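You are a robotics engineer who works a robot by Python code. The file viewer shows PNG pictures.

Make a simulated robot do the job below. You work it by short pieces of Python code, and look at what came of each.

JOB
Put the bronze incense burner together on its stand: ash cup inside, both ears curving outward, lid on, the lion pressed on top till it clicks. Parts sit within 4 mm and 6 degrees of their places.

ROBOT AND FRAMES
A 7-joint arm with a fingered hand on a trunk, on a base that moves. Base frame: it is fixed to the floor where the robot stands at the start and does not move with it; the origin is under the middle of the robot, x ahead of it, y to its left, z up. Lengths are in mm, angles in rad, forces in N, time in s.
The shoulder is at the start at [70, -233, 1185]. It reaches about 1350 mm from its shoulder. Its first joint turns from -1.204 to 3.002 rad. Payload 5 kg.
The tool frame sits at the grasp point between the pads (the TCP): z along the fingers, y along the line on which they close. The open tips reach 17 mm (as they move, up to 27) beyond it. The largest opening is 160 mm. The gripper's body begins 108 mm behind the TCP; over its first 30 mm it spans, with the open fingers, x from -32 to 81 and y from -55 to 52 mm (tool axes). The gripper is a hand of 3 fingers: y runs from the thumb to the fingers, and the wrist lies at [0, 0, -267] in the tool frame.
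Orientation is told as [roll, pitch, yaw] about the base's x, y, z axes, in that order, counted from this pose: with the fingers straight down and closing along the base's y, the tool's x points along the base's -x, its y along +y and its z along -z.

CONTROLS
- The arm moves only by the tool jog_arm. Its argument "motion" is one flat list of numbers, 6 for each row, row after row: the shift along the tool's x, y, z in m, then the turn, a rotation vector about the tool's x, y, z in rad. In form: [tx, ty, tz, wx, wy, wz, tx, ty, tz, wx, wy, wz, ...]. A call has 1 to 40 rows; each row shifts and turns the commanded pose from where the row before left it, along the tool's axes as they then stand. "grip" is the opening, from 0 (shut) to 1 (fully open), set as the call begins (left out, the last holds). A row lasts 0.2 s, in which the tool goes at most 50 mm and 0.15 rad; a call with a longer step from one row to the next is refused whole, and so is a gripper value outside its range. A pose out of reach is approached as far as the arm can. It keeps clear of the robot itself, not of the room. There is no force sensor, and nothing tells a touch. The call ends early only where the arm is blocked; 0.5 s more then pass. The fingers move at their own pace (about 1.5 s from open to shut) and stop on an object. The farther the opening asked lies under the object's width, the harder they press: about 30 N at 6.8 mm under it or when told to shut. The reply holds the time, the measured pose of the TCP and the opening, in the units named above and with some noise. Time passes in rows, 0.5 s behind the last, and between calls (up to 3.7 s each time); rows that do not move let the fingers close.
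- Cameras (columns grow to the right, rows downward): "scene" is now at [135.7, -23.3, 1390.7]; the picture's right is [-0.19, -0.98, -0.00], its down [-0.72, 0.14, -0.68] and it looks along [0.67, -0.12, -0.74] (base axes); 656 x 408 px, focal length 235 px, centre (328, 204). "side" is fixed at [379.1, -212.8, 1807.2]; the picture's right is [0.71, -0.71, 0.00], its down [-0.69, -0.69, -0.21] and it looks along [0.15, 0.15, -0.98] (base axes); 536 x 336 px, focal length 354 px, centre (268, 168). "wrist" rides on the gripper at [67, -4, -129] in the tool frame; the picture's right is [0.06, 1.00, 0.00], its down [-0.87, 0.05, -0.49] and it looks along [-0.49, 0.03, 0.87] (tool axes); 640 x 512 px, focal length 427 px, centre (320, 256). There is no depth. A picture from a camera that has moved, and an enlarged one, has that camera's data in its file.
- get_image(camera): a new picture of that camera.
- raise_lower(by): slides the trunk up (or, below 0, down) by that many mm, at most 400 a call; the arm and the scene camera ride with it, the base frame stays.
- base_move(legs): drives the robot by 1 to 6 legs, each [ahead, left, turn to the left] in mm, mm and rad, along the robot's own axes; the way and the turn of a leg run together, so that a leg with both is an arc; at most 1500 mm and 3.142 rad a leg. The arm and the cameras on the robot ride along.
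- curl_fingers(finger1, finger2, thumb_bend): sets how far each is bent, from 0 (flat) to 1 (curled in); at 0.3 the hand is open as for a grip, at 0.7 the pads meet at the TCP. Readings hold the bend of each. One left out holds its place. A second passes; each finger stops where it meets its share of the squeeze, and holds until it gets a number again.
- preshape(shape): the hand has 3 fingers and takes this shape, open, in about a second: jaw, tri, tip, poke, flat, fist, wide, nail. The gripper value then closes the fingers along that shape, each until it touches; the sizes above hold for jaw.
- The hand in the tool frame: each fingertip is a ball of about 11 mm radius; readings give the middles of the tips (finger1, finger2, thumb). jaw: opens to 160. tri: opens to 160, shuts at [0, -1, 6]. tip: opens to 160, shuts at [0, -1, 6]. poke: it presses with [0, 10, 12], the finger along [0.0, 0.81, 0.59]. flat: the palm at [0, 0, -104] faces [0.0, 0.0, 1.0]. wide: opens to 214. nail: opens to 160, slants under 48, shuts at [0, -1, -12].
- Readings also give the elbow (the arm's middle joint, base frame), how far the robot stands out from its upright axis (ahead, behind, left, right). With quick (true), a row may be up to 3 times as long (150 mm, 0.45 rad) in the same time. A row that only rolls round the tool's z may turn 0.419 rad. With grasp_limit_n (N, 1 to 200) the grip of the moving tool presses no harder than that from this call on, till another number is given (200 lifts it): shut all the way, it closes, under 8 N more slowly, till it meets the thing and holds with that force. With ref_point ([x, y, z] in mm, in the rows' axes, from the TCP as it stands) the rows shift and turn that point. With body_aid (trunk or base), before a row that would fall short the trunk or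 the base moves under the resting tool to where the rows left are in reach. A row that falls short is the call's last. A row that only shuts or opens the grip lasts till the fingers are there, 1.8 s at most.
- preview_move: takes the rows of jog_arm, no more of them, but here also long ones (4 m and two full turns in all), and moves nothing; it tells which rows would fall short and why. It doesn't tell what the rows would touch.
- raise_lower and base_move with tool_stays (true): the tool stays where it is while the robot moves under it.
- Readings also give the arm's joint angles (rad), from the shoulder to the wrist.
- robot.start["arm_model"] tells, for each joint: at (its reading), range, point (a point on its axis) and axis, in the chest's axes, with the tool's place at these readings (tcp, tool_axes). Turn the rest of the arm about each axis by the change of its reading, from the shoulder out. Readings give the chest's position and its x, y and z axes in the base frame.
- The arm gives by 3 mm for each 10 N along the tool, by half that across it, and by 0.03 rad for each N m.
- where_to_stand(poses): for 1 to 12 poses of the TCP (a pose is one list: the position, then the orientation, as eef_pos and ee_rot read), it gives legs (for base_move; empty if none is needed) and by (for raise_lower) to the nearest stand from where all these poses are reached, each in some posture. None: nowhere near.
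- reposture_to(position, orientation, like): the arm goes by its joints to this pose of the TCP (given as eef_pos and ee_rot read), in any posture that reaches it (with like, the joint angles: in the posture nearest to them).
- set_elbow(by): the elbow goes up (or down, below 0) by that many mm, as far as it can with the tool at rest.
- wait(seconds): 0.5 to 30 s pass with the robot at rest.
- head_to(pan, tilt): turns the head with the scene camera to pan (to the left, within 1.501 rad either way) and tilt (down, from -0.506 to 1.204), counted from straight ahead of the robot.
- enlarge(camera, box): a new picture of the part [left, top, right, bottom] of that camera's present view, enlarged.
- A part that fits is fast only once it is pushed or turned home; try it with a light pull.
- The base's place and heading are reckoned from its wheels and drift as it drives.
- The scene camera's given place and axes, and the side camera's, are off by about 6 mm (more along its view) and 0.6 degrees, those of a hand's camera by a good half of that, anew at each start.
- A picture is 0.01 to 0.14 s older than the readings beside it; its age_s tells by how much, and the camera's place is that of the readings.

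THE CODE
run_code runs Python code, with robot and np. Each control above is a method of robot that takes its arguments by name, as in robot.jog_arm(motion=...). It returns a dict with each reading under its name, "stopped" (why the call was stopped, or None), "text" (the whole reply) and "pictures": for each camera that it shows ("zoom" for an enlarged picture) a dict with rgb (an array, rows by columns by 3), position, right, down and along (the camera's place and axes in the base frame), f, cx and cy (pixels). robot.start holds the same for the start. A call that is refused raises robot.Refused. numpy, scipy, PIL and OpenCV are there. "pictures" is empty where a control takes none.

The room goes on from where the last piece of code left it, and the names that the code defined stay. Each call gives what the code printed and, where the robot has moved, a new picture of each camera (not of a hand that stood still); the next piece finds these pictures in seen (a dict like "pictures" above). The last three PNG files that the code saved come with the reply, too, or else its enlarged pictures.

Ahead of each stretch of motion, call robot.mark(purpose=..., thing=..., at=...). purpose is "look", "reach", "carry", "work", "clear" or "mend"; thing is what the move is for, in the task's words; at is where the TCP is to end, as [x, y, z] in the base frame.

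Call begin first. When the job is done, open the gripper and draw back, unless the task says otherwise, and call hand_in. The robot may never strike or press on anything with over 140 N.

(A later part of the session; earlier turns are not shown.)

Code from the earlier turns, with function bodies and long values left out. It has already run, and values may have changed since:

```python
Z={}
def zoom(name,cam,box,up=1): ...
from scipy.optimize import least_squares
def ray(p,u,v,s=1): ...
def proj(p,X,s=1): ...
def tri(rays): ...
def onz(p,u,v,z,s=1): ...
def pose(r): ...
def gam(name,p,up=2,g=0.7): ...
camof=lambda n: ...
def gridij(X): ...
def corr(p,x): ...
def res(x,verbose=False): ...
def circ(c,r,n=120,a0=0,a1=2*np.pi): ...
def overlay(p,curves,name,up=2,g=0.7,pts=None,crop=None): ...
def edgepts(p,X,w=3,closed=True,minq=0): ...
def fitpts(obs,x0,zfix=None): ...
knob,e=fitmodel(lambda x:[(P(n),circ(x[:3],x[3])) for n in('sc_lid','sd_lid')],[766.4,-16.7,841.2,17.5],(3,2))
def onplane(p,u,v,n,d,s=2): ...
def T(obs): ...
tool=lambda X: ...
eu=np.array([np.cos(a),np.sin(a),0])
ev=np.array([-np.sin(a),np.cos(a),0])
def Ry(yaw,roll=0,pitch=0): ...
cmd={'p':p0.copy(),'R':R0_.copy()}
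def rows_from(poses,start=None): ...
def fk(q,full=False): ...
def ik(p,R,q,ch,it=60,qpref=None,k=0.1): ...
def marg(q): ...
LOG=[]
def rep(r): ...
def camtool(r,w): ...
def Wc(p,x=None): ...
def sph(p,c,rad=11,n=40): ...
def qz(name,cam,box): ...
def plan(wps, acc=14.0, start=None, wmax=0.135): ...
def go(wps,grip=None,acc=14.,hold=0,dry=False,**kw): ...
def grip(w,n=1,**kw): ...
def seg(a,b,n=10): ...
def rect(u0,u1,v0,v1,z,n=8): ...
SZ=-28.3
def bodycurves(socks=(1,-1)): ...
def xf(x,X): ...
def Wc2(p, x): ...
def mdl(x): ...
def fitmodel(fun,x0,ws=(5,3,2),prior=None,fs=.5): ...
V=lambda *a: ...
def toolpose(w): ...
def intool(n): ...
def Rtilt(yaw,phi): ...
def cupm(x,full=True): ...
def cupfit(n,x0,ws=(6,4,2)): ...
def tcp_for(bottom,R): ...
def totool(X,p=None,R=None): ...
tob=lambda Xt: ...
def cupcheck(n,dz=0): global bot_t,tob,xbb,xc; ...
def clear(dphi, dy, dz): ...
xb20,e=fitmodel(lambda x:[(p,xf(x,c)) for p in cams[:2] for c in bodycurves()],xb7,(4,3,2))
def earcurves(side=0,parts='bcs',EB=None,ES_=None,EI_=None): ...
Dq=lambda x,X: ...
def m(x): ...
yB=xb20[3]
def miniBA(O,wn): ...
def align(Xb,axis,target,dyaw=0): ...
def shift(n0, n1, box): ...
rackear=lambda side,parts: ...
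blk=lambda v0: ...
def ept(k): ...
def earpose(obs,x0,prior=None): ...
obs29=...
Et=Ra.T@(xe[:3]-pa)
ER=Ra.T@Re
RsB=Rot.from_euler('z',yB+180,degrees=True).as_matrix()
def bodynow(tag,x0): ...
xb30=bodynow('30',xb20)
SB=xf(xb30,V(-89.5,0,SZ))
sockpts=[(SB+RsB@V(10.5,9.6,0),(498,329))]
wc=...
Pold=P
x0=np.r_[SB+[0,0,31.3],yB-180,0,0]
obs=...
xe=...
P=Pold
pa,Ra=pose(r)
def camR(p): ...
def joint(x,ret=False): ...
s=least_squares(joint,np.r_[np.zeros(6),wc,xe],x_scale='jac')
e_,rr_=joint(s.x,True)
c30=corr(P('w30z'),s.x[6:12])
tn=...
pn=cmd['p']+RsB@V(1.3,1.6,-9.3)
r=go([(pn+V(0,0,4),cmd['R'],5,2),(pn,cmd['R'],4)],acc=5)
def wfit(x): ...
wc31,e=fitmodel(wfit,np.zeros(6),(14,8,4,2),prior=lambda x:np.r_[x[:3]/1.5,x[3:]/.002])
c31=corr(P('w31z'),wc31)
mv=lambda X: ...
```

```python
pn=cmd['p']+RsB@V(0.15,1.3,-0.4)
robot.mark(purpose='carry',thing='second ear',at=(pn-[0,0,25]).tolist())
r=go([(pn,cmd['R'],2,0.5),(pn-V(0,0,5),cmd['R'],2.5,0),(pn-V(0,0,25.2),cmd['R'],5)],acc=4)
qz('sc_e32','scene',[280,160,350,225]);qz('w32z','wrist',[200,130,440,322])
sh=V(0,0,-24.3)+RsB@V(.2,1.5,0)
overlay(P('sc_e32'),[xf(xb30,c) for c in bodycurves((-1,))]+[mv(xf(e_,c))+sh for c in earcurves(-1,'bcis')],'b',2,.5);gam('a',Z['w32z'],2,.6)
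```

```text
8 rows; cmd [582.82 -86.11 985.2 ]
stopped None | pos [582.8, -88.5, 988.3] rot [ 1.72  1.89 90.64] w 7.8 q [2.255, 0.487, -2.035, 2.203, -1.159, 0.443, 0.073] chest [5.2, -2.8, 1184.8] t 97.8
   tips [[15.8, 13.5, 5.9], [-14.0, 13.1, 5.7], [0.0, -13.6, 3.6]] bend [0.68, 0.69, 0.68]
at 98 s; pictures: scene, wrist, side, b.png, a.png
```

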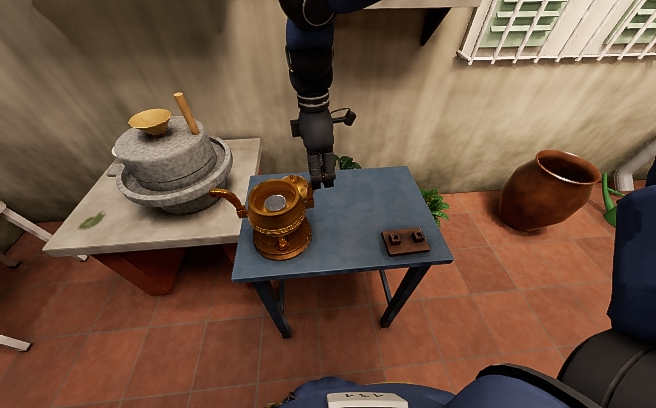

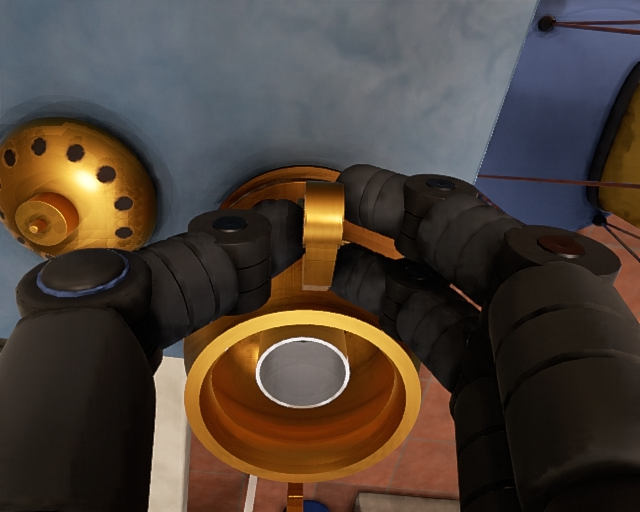

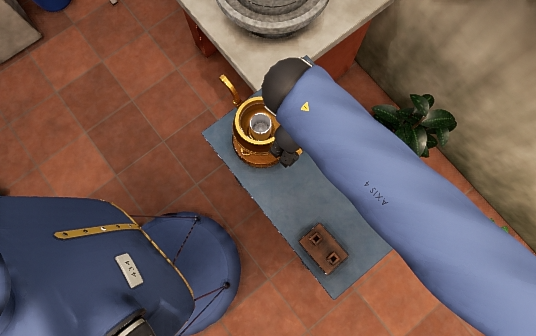

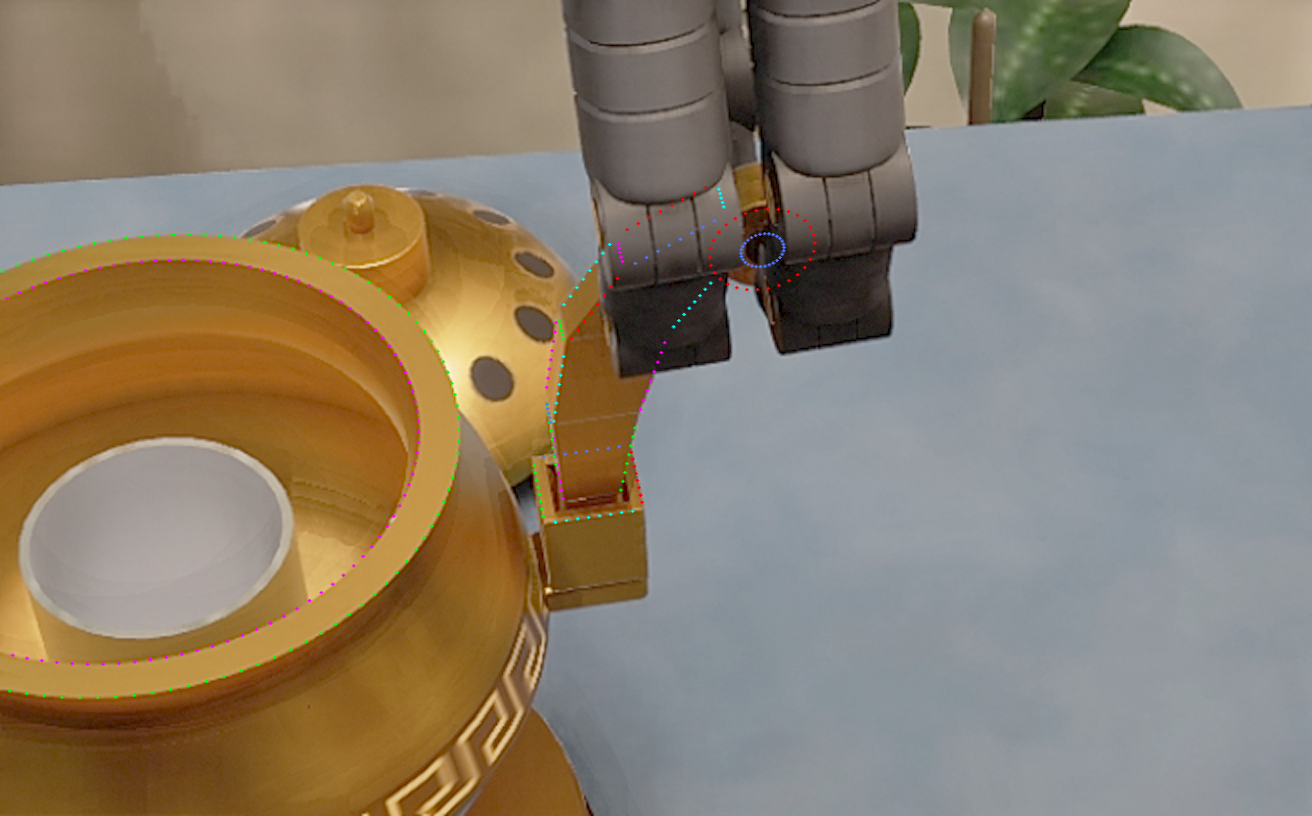

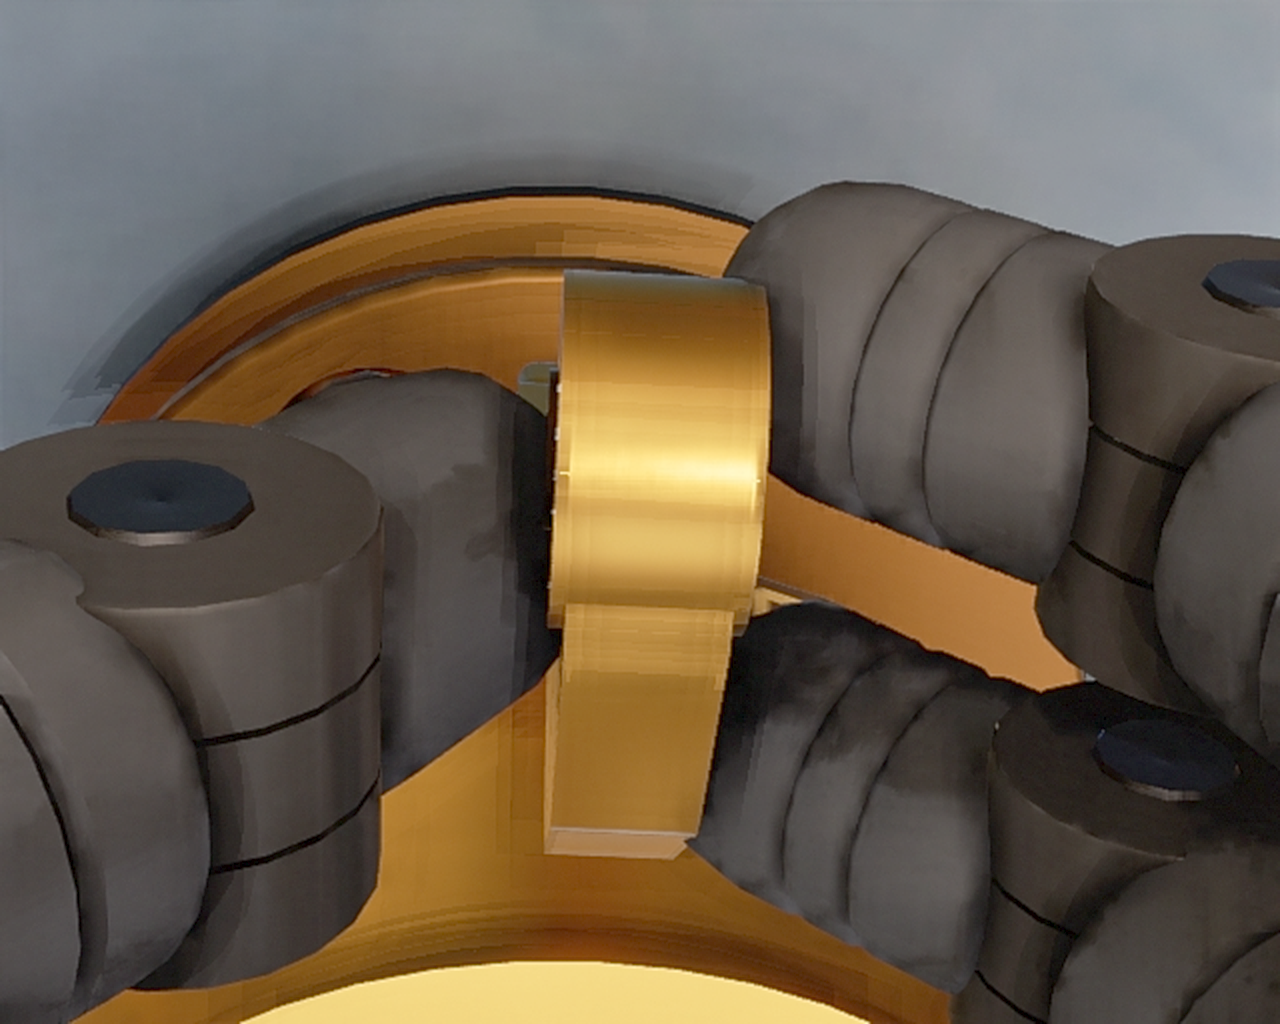

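```python
robot.mark(purpose='clear',thing='second ear',at=(cmd['p']+[0,0,50]).tolist())
r=grip(62)
LC=knob[:3].copy()
def zr(obs,c,x0):
    s=least_squares(lambda x:[np.linalg.norm(onz(P(n),u,v,x[0],2)[:2]-c[:2])-x[1] for n,pts in obs for u,v in pts],x0);return s.x,np.abs(s.fun).max()
print('knob foot',zr([('sc_lid',[(750,362),(700,350),(805,343)]),('sd_lid',[(657,431),(610,411),(705,409)])],LC,[822,17]))
print('edge',zr([('sc_lid',[(750,607),(560,545),(950,535),(510,455),(1022,420)]),('sd_lid',[(640,638),(409,410),(869,420),(480,580),(800,580)])],LC,[790,62]))
print('holes',[T(o)[0]-LC for o in [[('sc_lid',699,484),('sd_lid',546,518)],[('sc_lid',805,478),('sd_lid',631,550)],[('sc_lid',610,452),('sd_lid',490,450)]]])
print('peg foot',zr([('sc_lid',[(741,269),(725,260),(757,258)]),('sd_lid',[(663,358),(650,345),(677,348)])],LC,[841,3.5]))
lb,e=fitpts([(P('sc_lion'),[(660,606),(570,584),(770,560),(812,490),(540,535)]),(P('sd_lid'),[(270,272),(225,248),(318,250),(210,210)])],[737,96,792,17]);print('lion base top',lb,e)
lb2,e=fitpts([(P('sc_lion'),[(670,668),(590,648),(780,630),(828,560)]),(P('sd_lid'),[(270,288),(228,270),(315,268)])],[737,96,780,17]);print('lion base bottom',lb2,e)
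for nm,o in dict(head=[('sc_lion',577,290),('sd_lid',261,144)],snout=[('sc_lion',506,372),('sd_lid',212,151)],tail=[('sc_lion',706,228),('sd_lid',336,158)],eye1=[('sc_lion',474,310),('sd_lid',221,124)],eye2=[('sc_lion',535,344),('sd_lid',221,160)],ear1=[('sc_lion',517,186),('sd_lid',275,96)],ear2=[('sc_lion',640,254),('sd_lid',274,166)]).items():print(nm,T(o)[0])
overlay(P('sc_lid'),[circ(LC,17.06),circ([*LC[:2],823],17.06),circ([*LC[:2],790],62),circ(lb,lb[3]),circ(lb2,lb2[3])],'a')
```

```text
stopped None | pos [582.8, -87.2, 986.7] rot [ 1.72  1.78 90.58] w 61.3 q [2.253, 0.487, -2.037, 2.204, -1.157, 0.44, 0.075] chest [5.2, -2.7, 1184.7] t 99.2
   tips [[14.8, 41.4, 6.4], [-15.1, 41.0, 6.6], [-0.1, -42.5, 5.2]] bend [0.55, 0.55, 0.55]
knob foot (array([823.86,  17.04]), np.float64(0.2775783051993308))
edge (array([789.22,  62.98]), np.float64(1.2259614938411332))
holes [array([-40.35,   6.7 , -36.5 ]), array([-25.07, -15.44, -53.68]), array([-43.91,  26.04, -18.31])]
peg foot (array([841.3 ,   3.75]), np.float64(0.41010303233939505))
lion base top [736.94  95.8  791.92  16.85] 0.4433415295170029
lion base bottom [737.35  96.12 780.02  17.  ] 0.26825394946046544
head [734.45  99.09 833.54]
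snout [724.74 107.89 830.82]
tail [747.95  84.26 828.12]
eye1 [729.92 110.1  836.63]
eye2 [722.7  102.87 836.51]
ear1 [743.34 103.58 843.32]
ear2 [729.16  89.5  842.79]
at 99 s; pictures: scene, wrist, side, a.png
```

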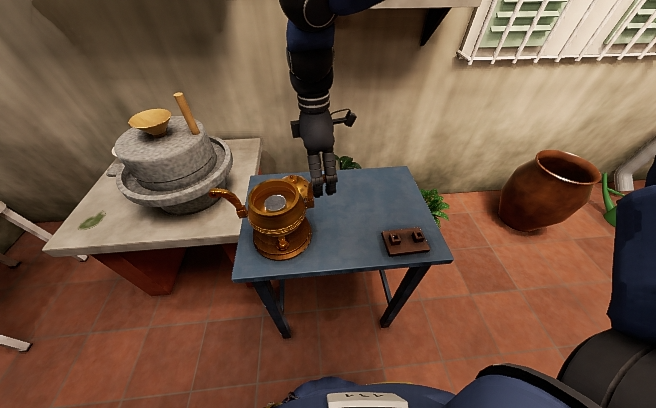

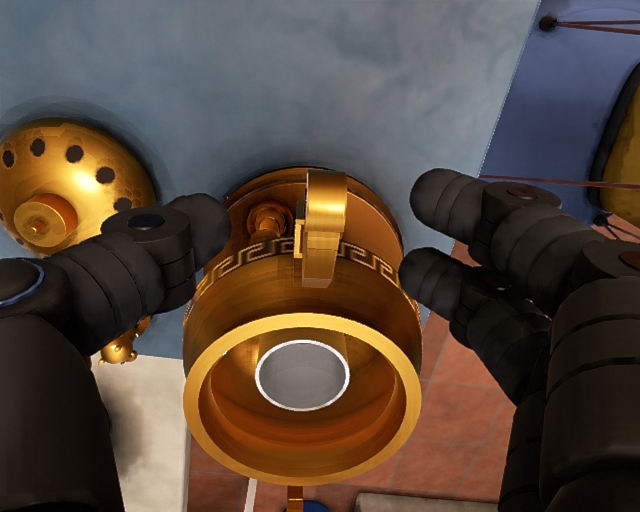

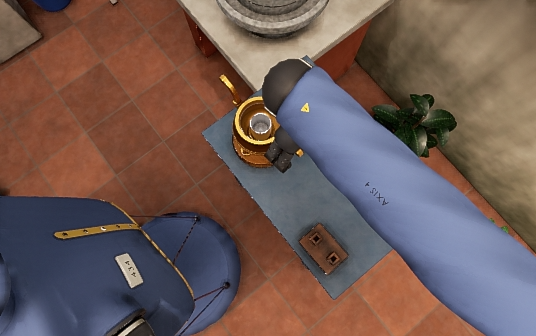

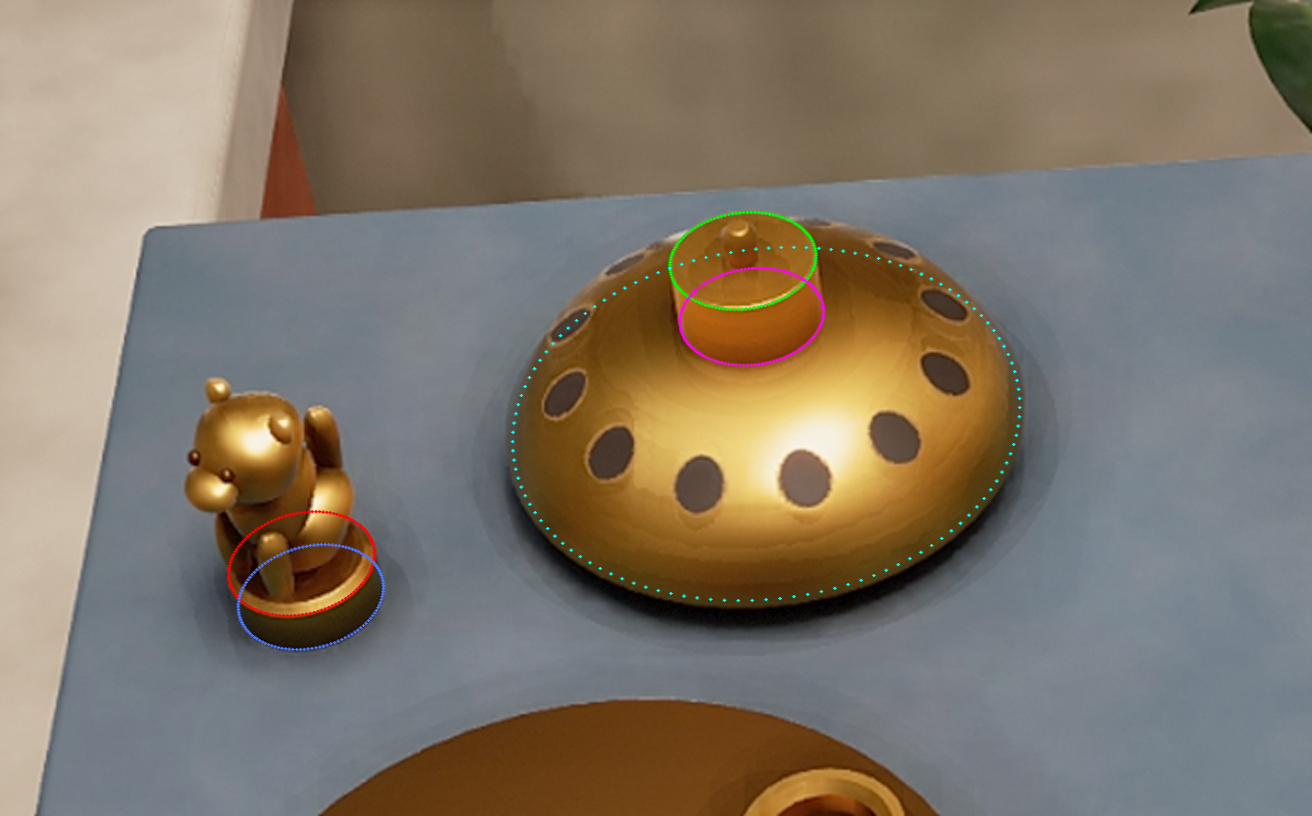

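```python
robot.mark(purpose='reach',thing='lid',at=[LC[0],LC[1],840.5])
r=go([(cmd['p']+V(0,0,58),cmd['R'],22,22),(V(740,-35,1020),Ry(90),42,70),(V(LC[0],LC[1],930),Ry(90),38,30),(V(LC[0],LC[1],874),Ry(90),22)],acc=12)
qz('w33z','wrist',[130,40,510,344]);qz('sc_b33','scene',[200,160,345,266]);qz('sd_b33','side',[205,60,345,180])
q=intool('w33z')
def lidcurves(): return [circ([0,0,0],17.06,60),circ([0,0,-52],63.3,120)]
d,e=fitmodel(lambda x:[(q,totool(c+x)) for c in lidcurves()[:1]],LC,(16,8,4,2));print(d,d-LC,e)
overlay(q,[totool(c+d) for c in lidcurves()]+[sph(q,np.array(t)) for t in r['fingertips']],'a',2,.6)
gam('b',Z['sc_b33'],2,.6);gam('c',Z['sd_b33'],2,.7)
```

```text
14 rows; cmd [766.84 -16.67 874.  ]
stopped None | pos [766.3, -15.9, 873.3] rot [ 0.06 -0.17 90.18] w 61.6 q [2.035, 0.283, -2.15, 1.751, -1.061, 0.358, -0.143] chest [5.4, -3.1, 1185.3] t 102.4
   tips [[14.8, 41.4, 6.4], [-14.7, 41.6, 6.3], [-0.1, -42.5, 5.2]] bend [0.55, 0.54, 0.55]
[765.89 -18.18 840.18] [-0.95 -1.51 -0.56] 0.16670079742547247
at 102 s; pictures: scene, wrist, side, a.png, b.png, c.png
```

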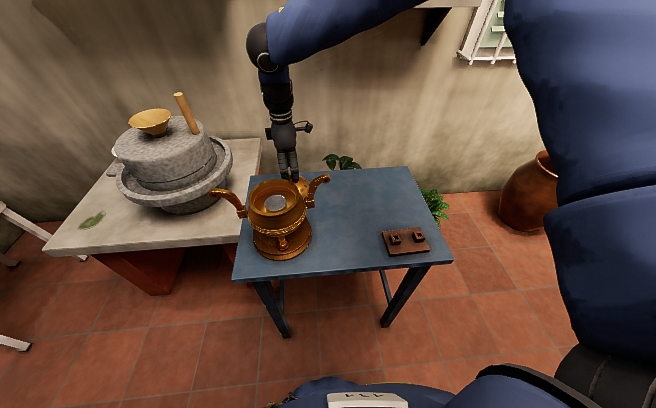

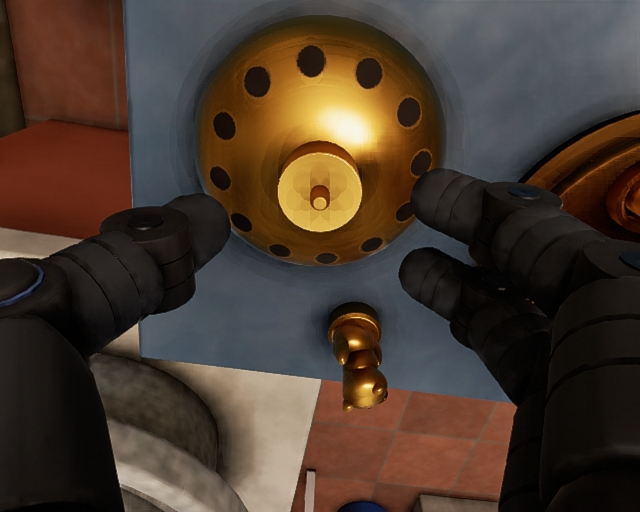

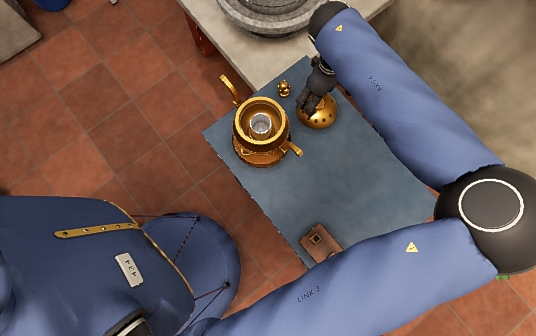

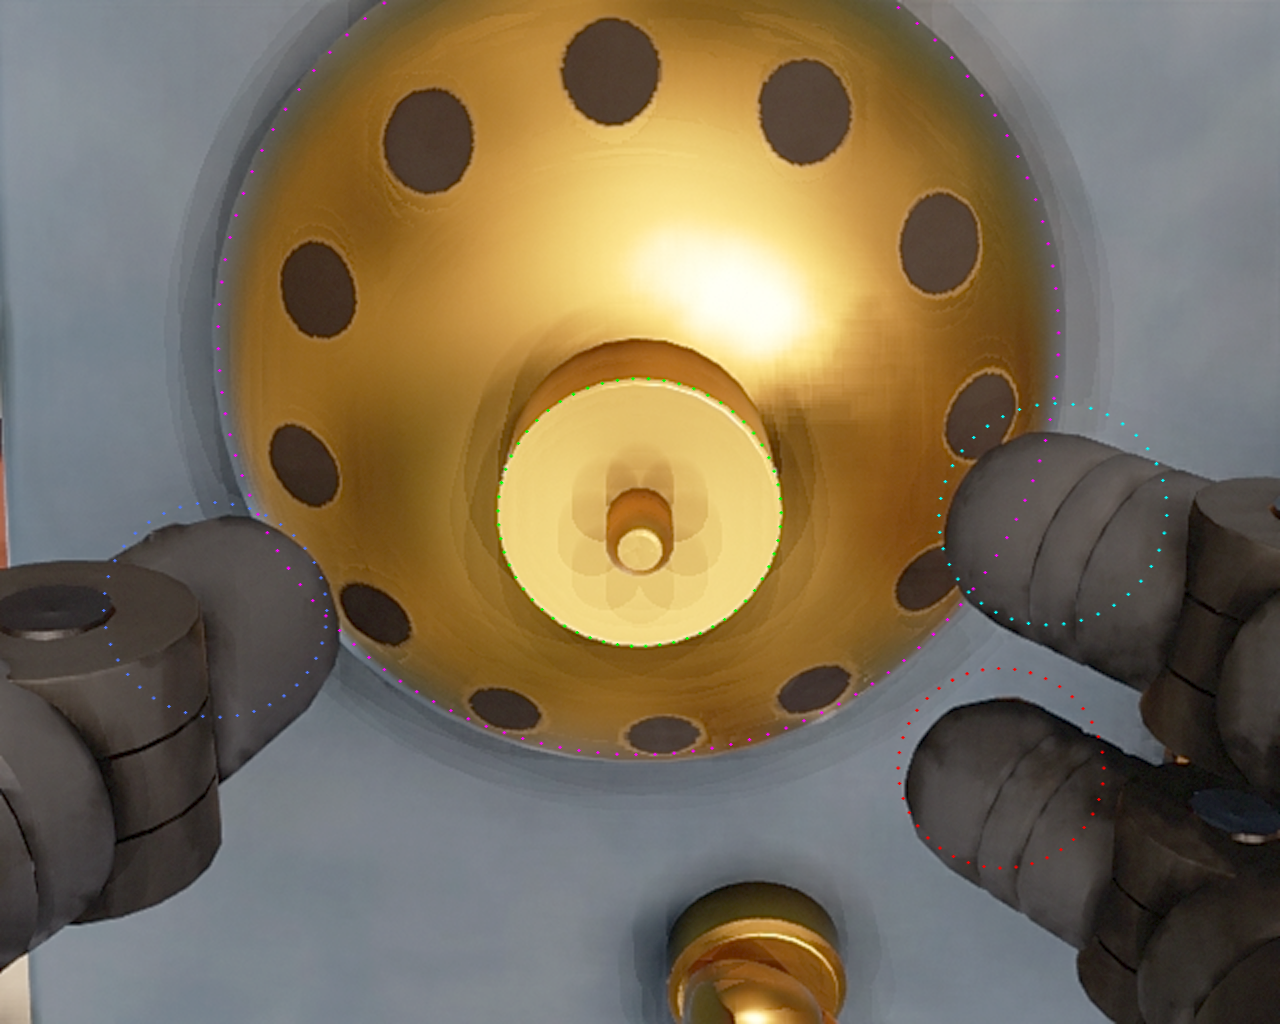

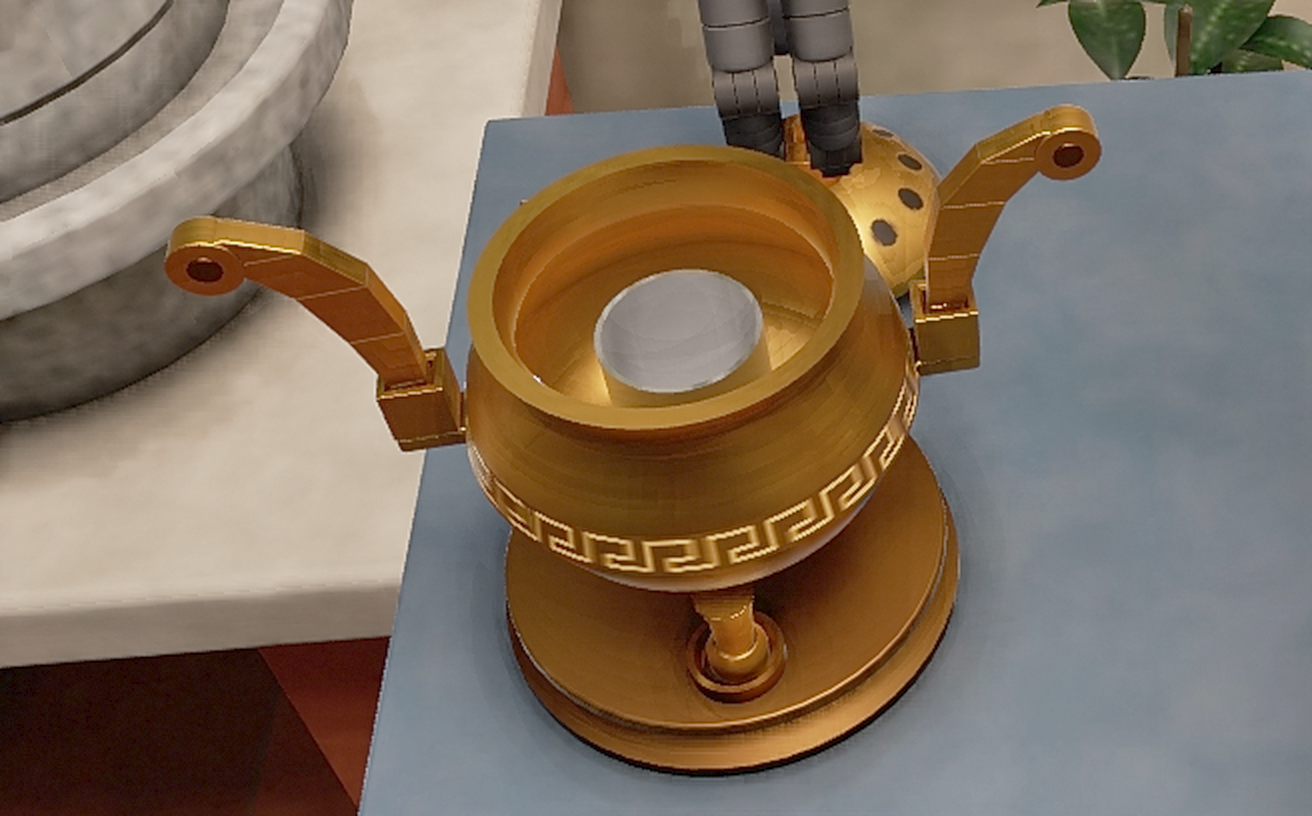

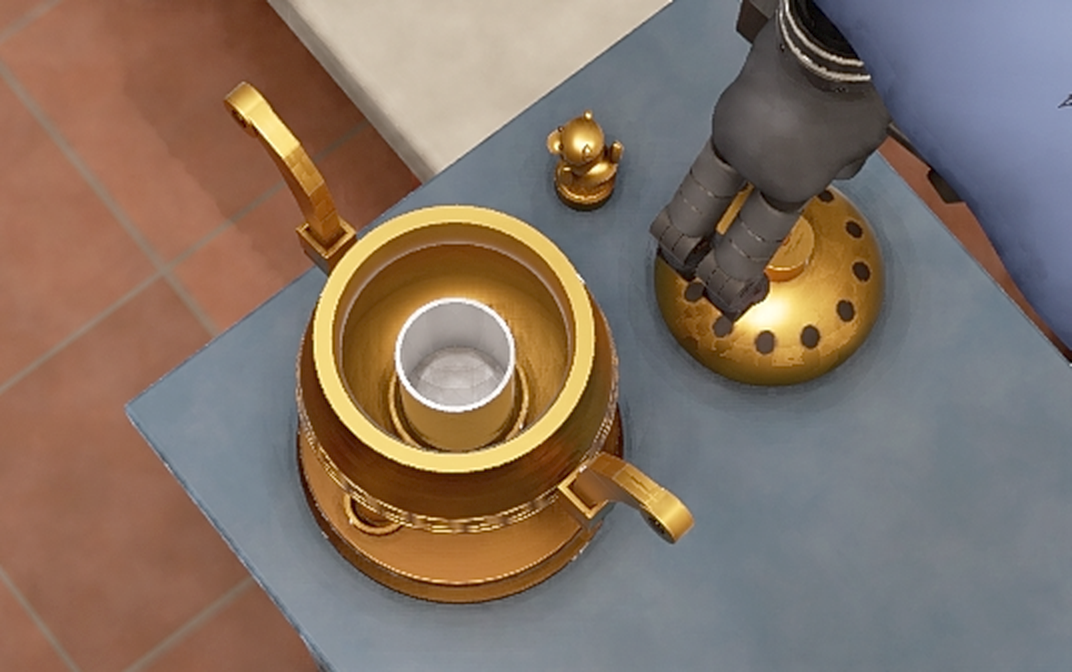

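```python
print(cmd)
import inspect
r=robot.get_image(camera='wrist')
print(r['text'])
```

```text
{'p': array([766.84, -16.67, 874.  ]), 'R': array([[-0., -1.,  0.],
       [-1.,  0.,  0.],
       [-0.,  0., -1.]])}
taken
at 102 s; pictures: none, as the robot has not moved
```

```python
qz('w_l0','wrist',[0,0,640,512]); gam('a',Z['w_l0'],1,0.7)
qz('sc_l0','scene',[230,110,430,260]); gam('b',Z['sc_l0'],1,0.7)
qz('sd_l0','side',[150,0,400,170]); gam('c',Z['sd_l0'],1,0.7)
print({k:Z[k]['rgb'].shape for k in ['w_l0','sc_l0','sd_l0']})
```

```text
{'w_l0': (512, 640, 3), 'sc_l0': (408, 656, 3), 'sd_l0': (336, 536, 3)}
at 102 s; pictures: a.png, b.png, c.png
```

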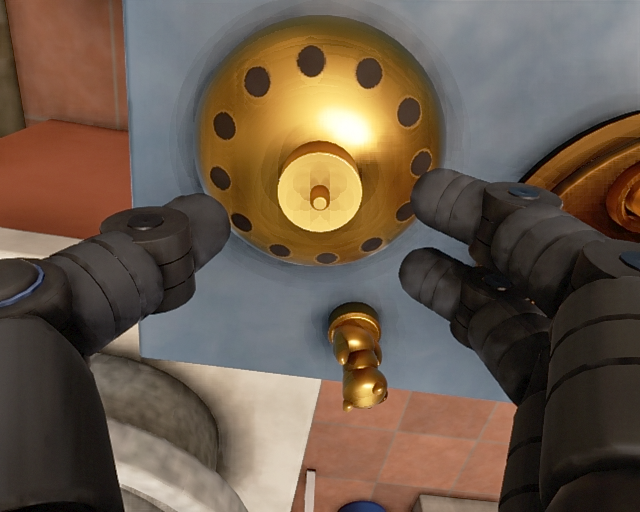

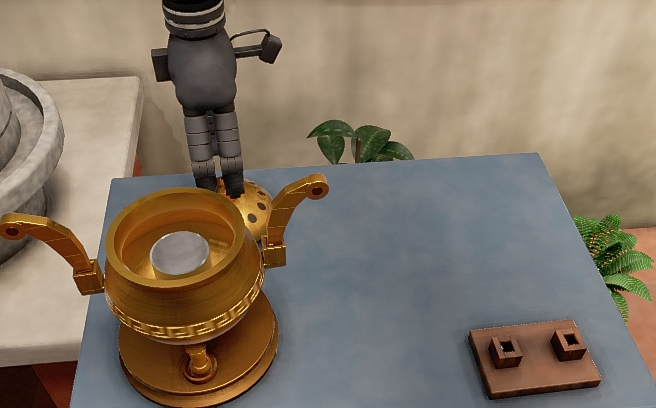

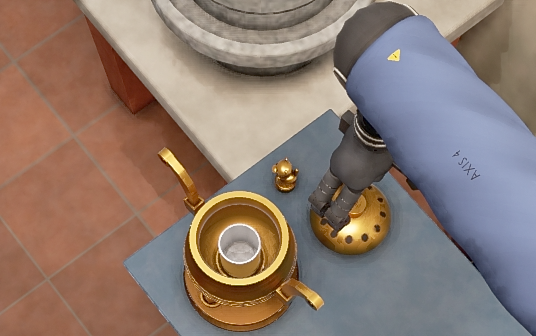

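```python
print(LOG[-1]['fingertips'],LOG[-1]['gripper_width'])
robot.mark(purpose='reach',thing='lid',at=[767.7,-19.0,840.5])
r=go([((767.7,-19.0,840.5),Ry(90),14,0)])
qz('w_l1','wrist',[0,0,640,512])
```

```text
[[14.8, 41.4, 6.4], [-14.7, 41.6, 6.3], [-0.1, -42.5, 5.2]] 61.6
4 rows; cmd [767.7 -19.  840.5]
stopped None | pos [767.4, -19.8, 840.6] rot [ 0.   -0.29 90.18] w 61.6 q [2.004, 0.281, -2.175, 1.749, -1.033, 0.323, -0.143] chest [5.3, -3.6, 1184.5] t 104.2
   tips [[14.8, 41.4, 6.4], [-14.7, 41.6, 6.3], [-0.1, -42.5, 5.2]] bend [0.55, 0.54, 0.55]
at 104 s; pictures: scene, wrist, side, 260_zoom.png
```

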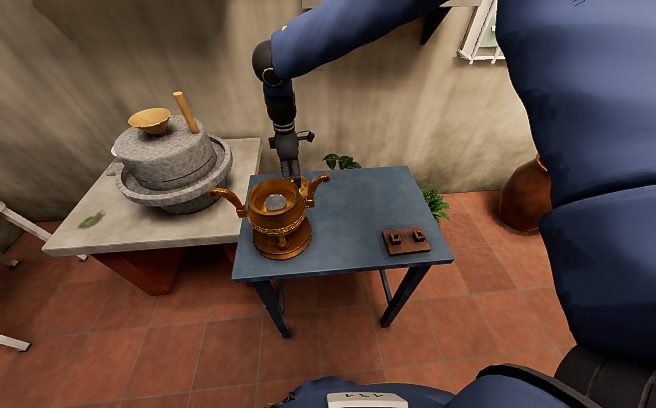

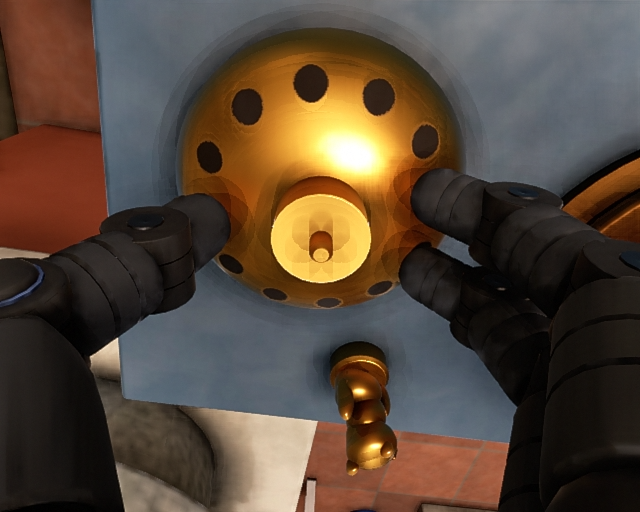

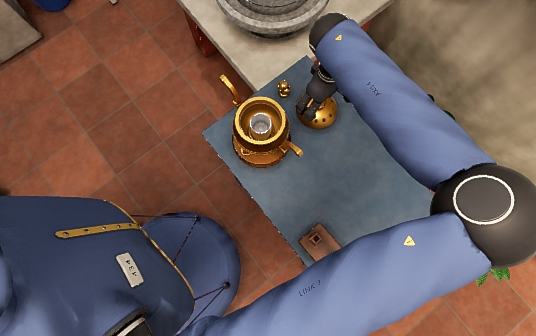

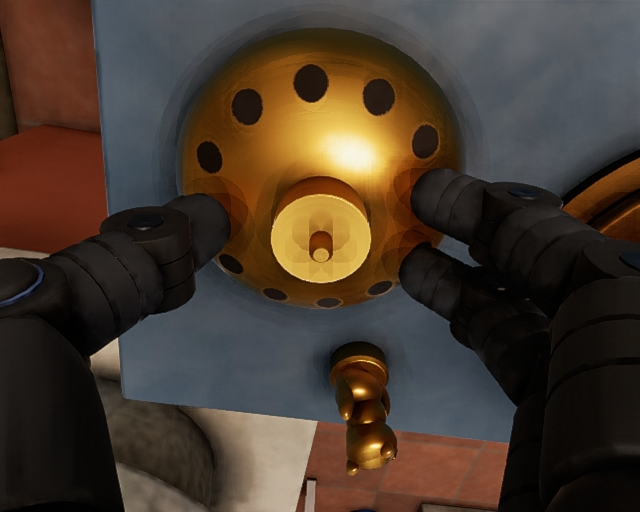

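```python
def knobtool(n,x0=(0,2,0)):
    c=intool(n)
    x,e=fitmodel(lambda x:[(c,circ(x,17.06,80))],x0,ws=(8,4,2))
    return x,e
x,e=knobtool('w_l1',(-2,1.5,0));print(x,e)
c=intool('w_l1')
tips=np.array(LOG[-1]['fingertips'])
overlay(c,[circ(x,17.06,80)]+[sph(c,t,10.5) if False else circ(t,10.5,30) for t in tips],'a',2,0.7)
```

```text
[-2.51  1.51 -0.03] 0.021212857685313294
at 104 s; pictures: a.png
```

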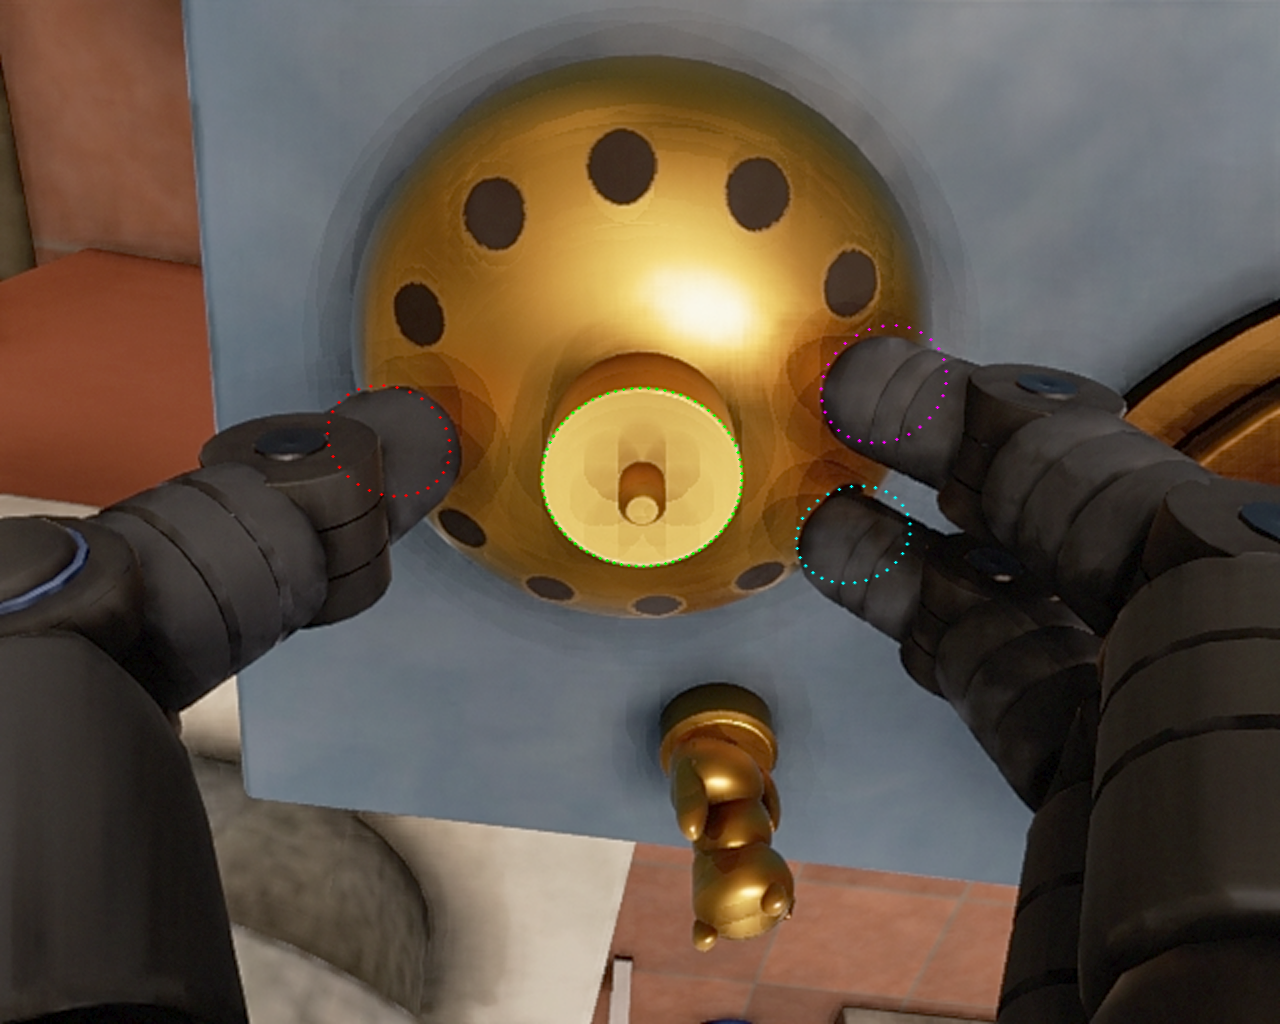

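```python
r=grip(0)
qz('w_l2','wrist',[0,0,640,512])
x,e=knobtool('w_l2',(-2,2,0));print(x,e)
```

```text
stopped None | pos [767.8, -19.9, 840.8] rot [ 0.17 -0.17 90.18] w 23.7 q [2.004, 0.281, -2.175, 1.747, -1.033, 0.326, -0.145] chest [5.4, -3.6, 1184.5] t 106.3
   tips [[15.0, 20.8, 5.7], [-15.9, 22.2, 6.0], [0.1, -23.2, 4.0]] bend [0.65, 0.65, 0.64]
[-2.49  2.92  0.09] 0.1748531632745393
at 106 s; pictures: scene, wrist, side, 263_zoom.png
```

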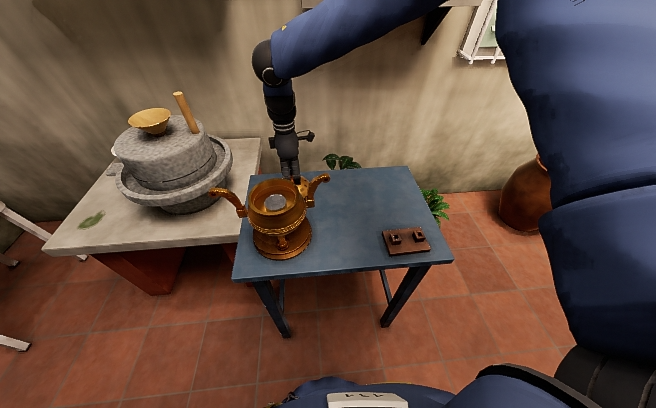

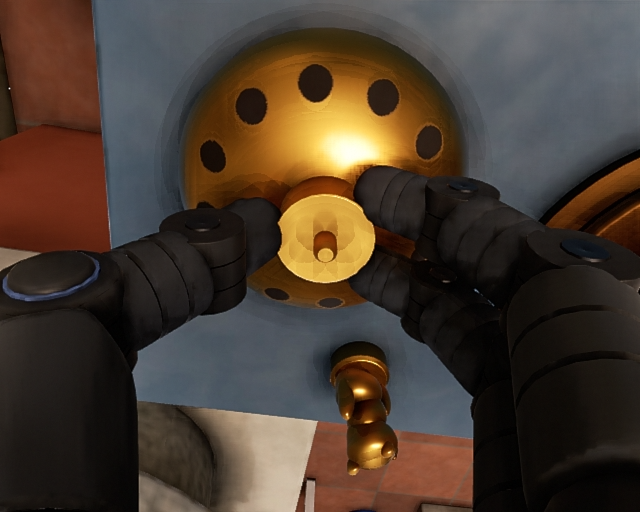

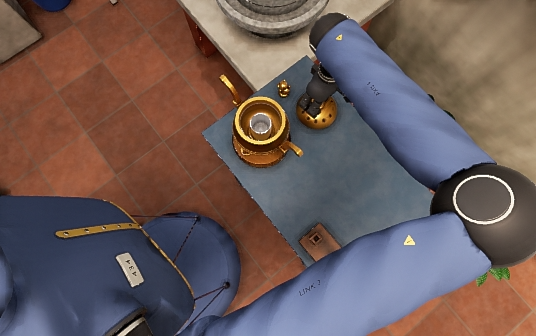

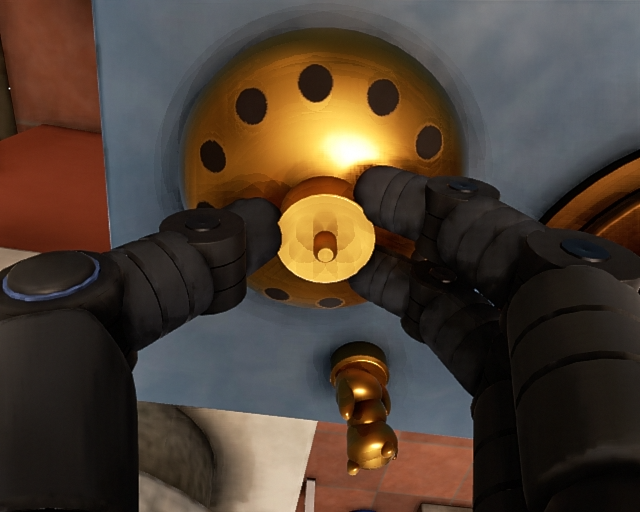

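```python
robot.mark(purpose='carry',thing='lid',at=[584,31,1005])
r=go([((767.7,-19.0,852),Ry(90),7,0),((767.7,-19.0,900),Ry(90),20,0)],acc=8)
qz('w_l3','wrist',[0,0,640,512])
x,e=knobtool('w_l3',(-2.5,2.9,0));print(x,e)
```

```text
6 rows; cmd [767.7 -19.  900. ]
stopped None | pos [767.9, -18.5, 900.0] rot [ 0.   -0.17 90.18] w 23.5 q [2.068, 0.291, -2.142, 1.754, -1.077, 0.391, -0.15] chest [6.5, -2.5, 1185.4] t 108.0
   tips [[15.0, 20.8, 5.7], [-15.9, 22.2, 6.0], [0.1, -23.2, 4.0]] bend [0.65, 0.65, 0.64]
[-2.46  3.26  0.1 ] 0.14268617543782433
at 108 s; pictures: scene, wrist, side, 267_zoom.png
```

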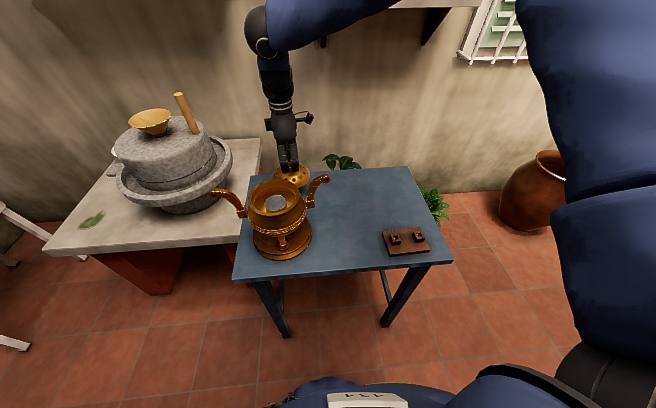

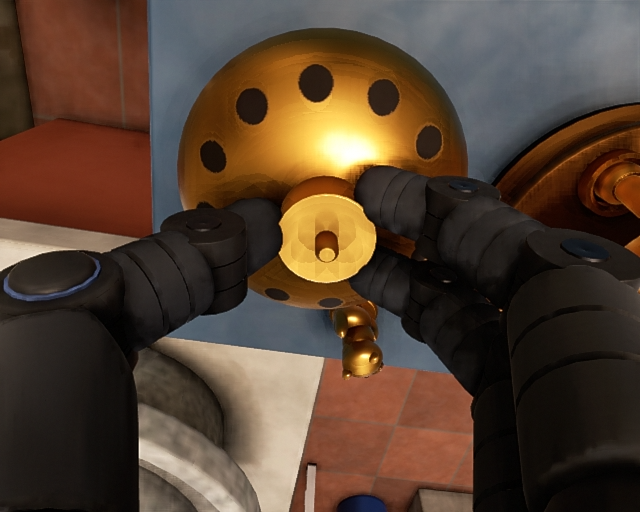

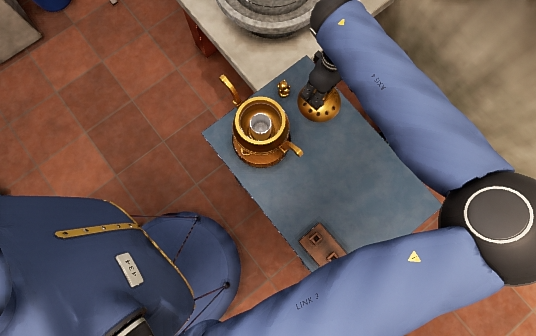

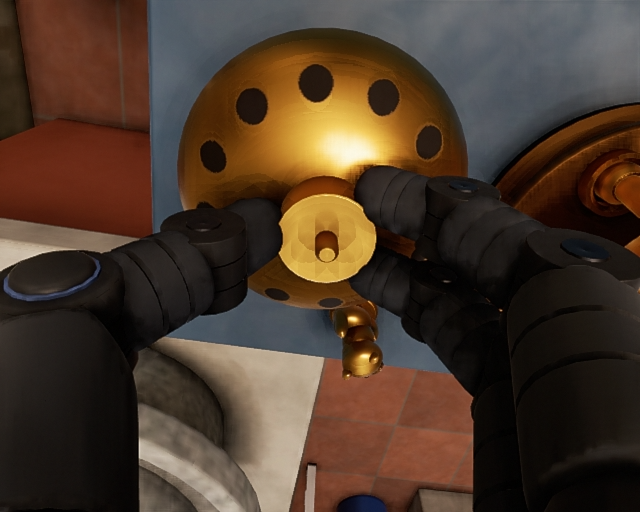

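```python
wps=[((756,-4,1048),Ry(90),36,60),((600,31.6,1044),Ry(90),36,14),((584.5,31.6,1028),Ry(90),14,0)]
ps=plan(wps,10.)
for p,_ in ps:
    c=p+np.array([-3.3,2,0]);print(p.round(0),'dist',round(np.hypot(c[0]-581.2,c[1]-33.5),1),'bottom',round(p[2]-61,1))
r=go(wps,acc=10.)
qz('w_l4','wrist',[0,0,640,512])
x,e=knobtool('w_l4',(-2.5,3.2,0));print(x,e)
```

```text
[767. -18. 906.] dist 189.4 bottom 844.9
[766. -17. 921.] dist 187.9 bottom 859.9
[764. -14. 945.] dist 185.4 bottom 883.9
[762. -11. 977.] dist 182.2 bottom 916.3
[ 756.   -7. 1011.] dist 176.1 bottom 949.9
[ 737.   -0. 1037.] dist 155.4 bottom 976.4
[ 705.    8. 1046.] dist 122.7 bottom 985.4
[ 671.   15. 1046.] dist 88.3 bottom 984.8
[ 639.   23. 1045.] dist 55.1 bottom 984.0
[ 614.   28. 1044.] dist 29.8 bottom 983.4
[ 599.   31. 1040.] dist 14.1 bottom 979.4
[ 589.   32. 1032.] dist 4.2 bottom 971.3
[ 584.   32. 1028.] dist 0.1 bottom 967.0
13 rows; cmd [ 584.5   31.6 1028. ]
stopped None | pos [587.5, 30.5, 1026.7] rot [ 0.   -0.23 90.07] w 23.4 q [2.25, 0.323, -1.911, 2.1, -1.147, 0.492, 0.201] chest [5.3, -2.8, 1182.3] t 110.9
   tips [[15.0, 20.8, 5.7], [-15.9, 22.2, 6.0], [0.1, -23.2, 4.0]] bend [0.65, 0.65, 0.64]
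[-2.43  3.26  0.21] 0.1719879810674204
at 111 s; pictures: scene, wrist, side, 271_zoom.png
```

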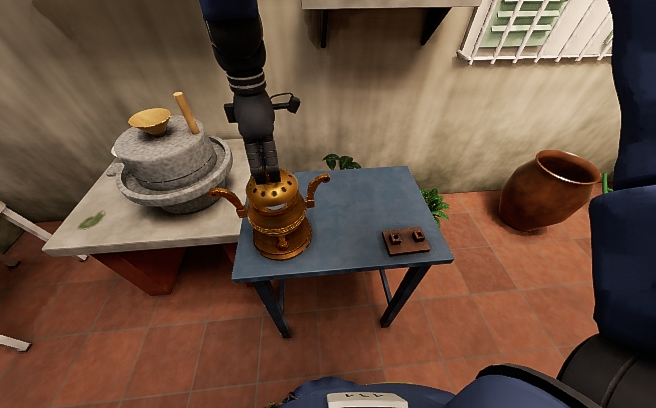

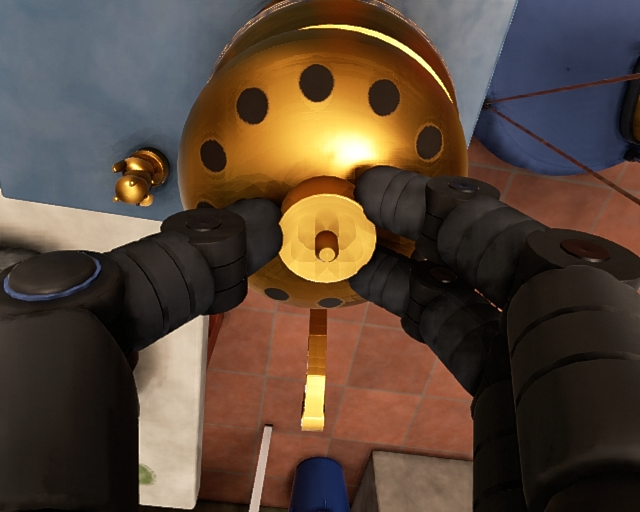

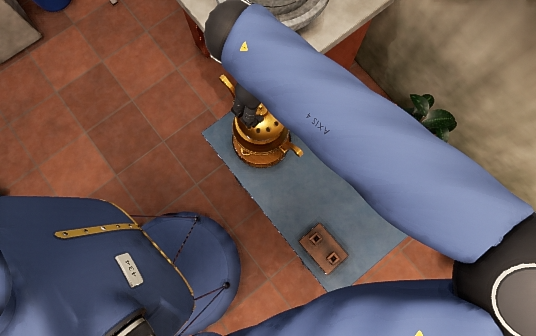

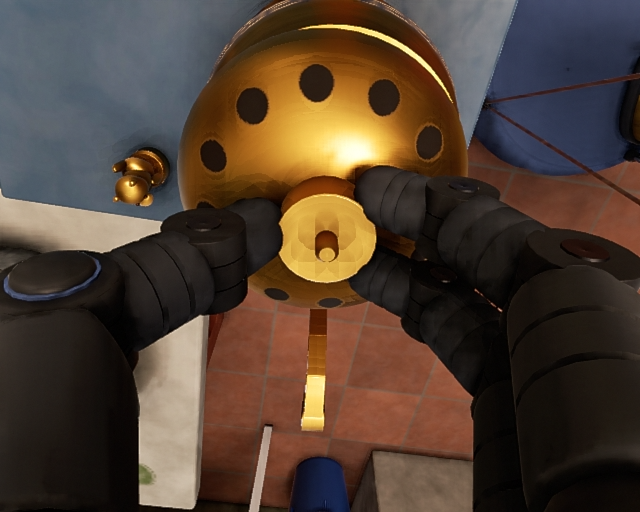

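```python
qz('sc_l5','scene',[222,160,332,228])
qz('sd_l5','side',[222,96,306,160])
qz('w_l5','wrist',[0,0,640,512])
qz('w_l5t','wrist',[190,0,490,200])
print([toolpose(robot.get_image(camera='wrist')['pictures']['wrist'] if False else Z[n])[0] for n in ['w_l5','w_l5t']])
c0=np.array([581.2,33.5,952.2])
lid0=cmd['p']+cmd['R']@np.array([-2.43,3.26,0.2])
print(lid0)
cur=[circ(c0,64.3,150),circ(c0,56.15,150),circ(lid0,17.06,40),circ(lid0-[0,0,52],63.3,150)]
overlay(P('sc_l5'),cur,'a',2,0.7)
overlay(P('sd_l5'),cur,'b',2,0.7)
gam('c',Z['sc_l5'],2,0.6)
```

```text
[array([ 587.9 ,   30.62, 1027.87]), array([ 587.9 ,   30.62, 1027.87])]
[ 581.24   34.03 1027.8 ]
at 111 s; pictures: a.png, b.png, c.png
```

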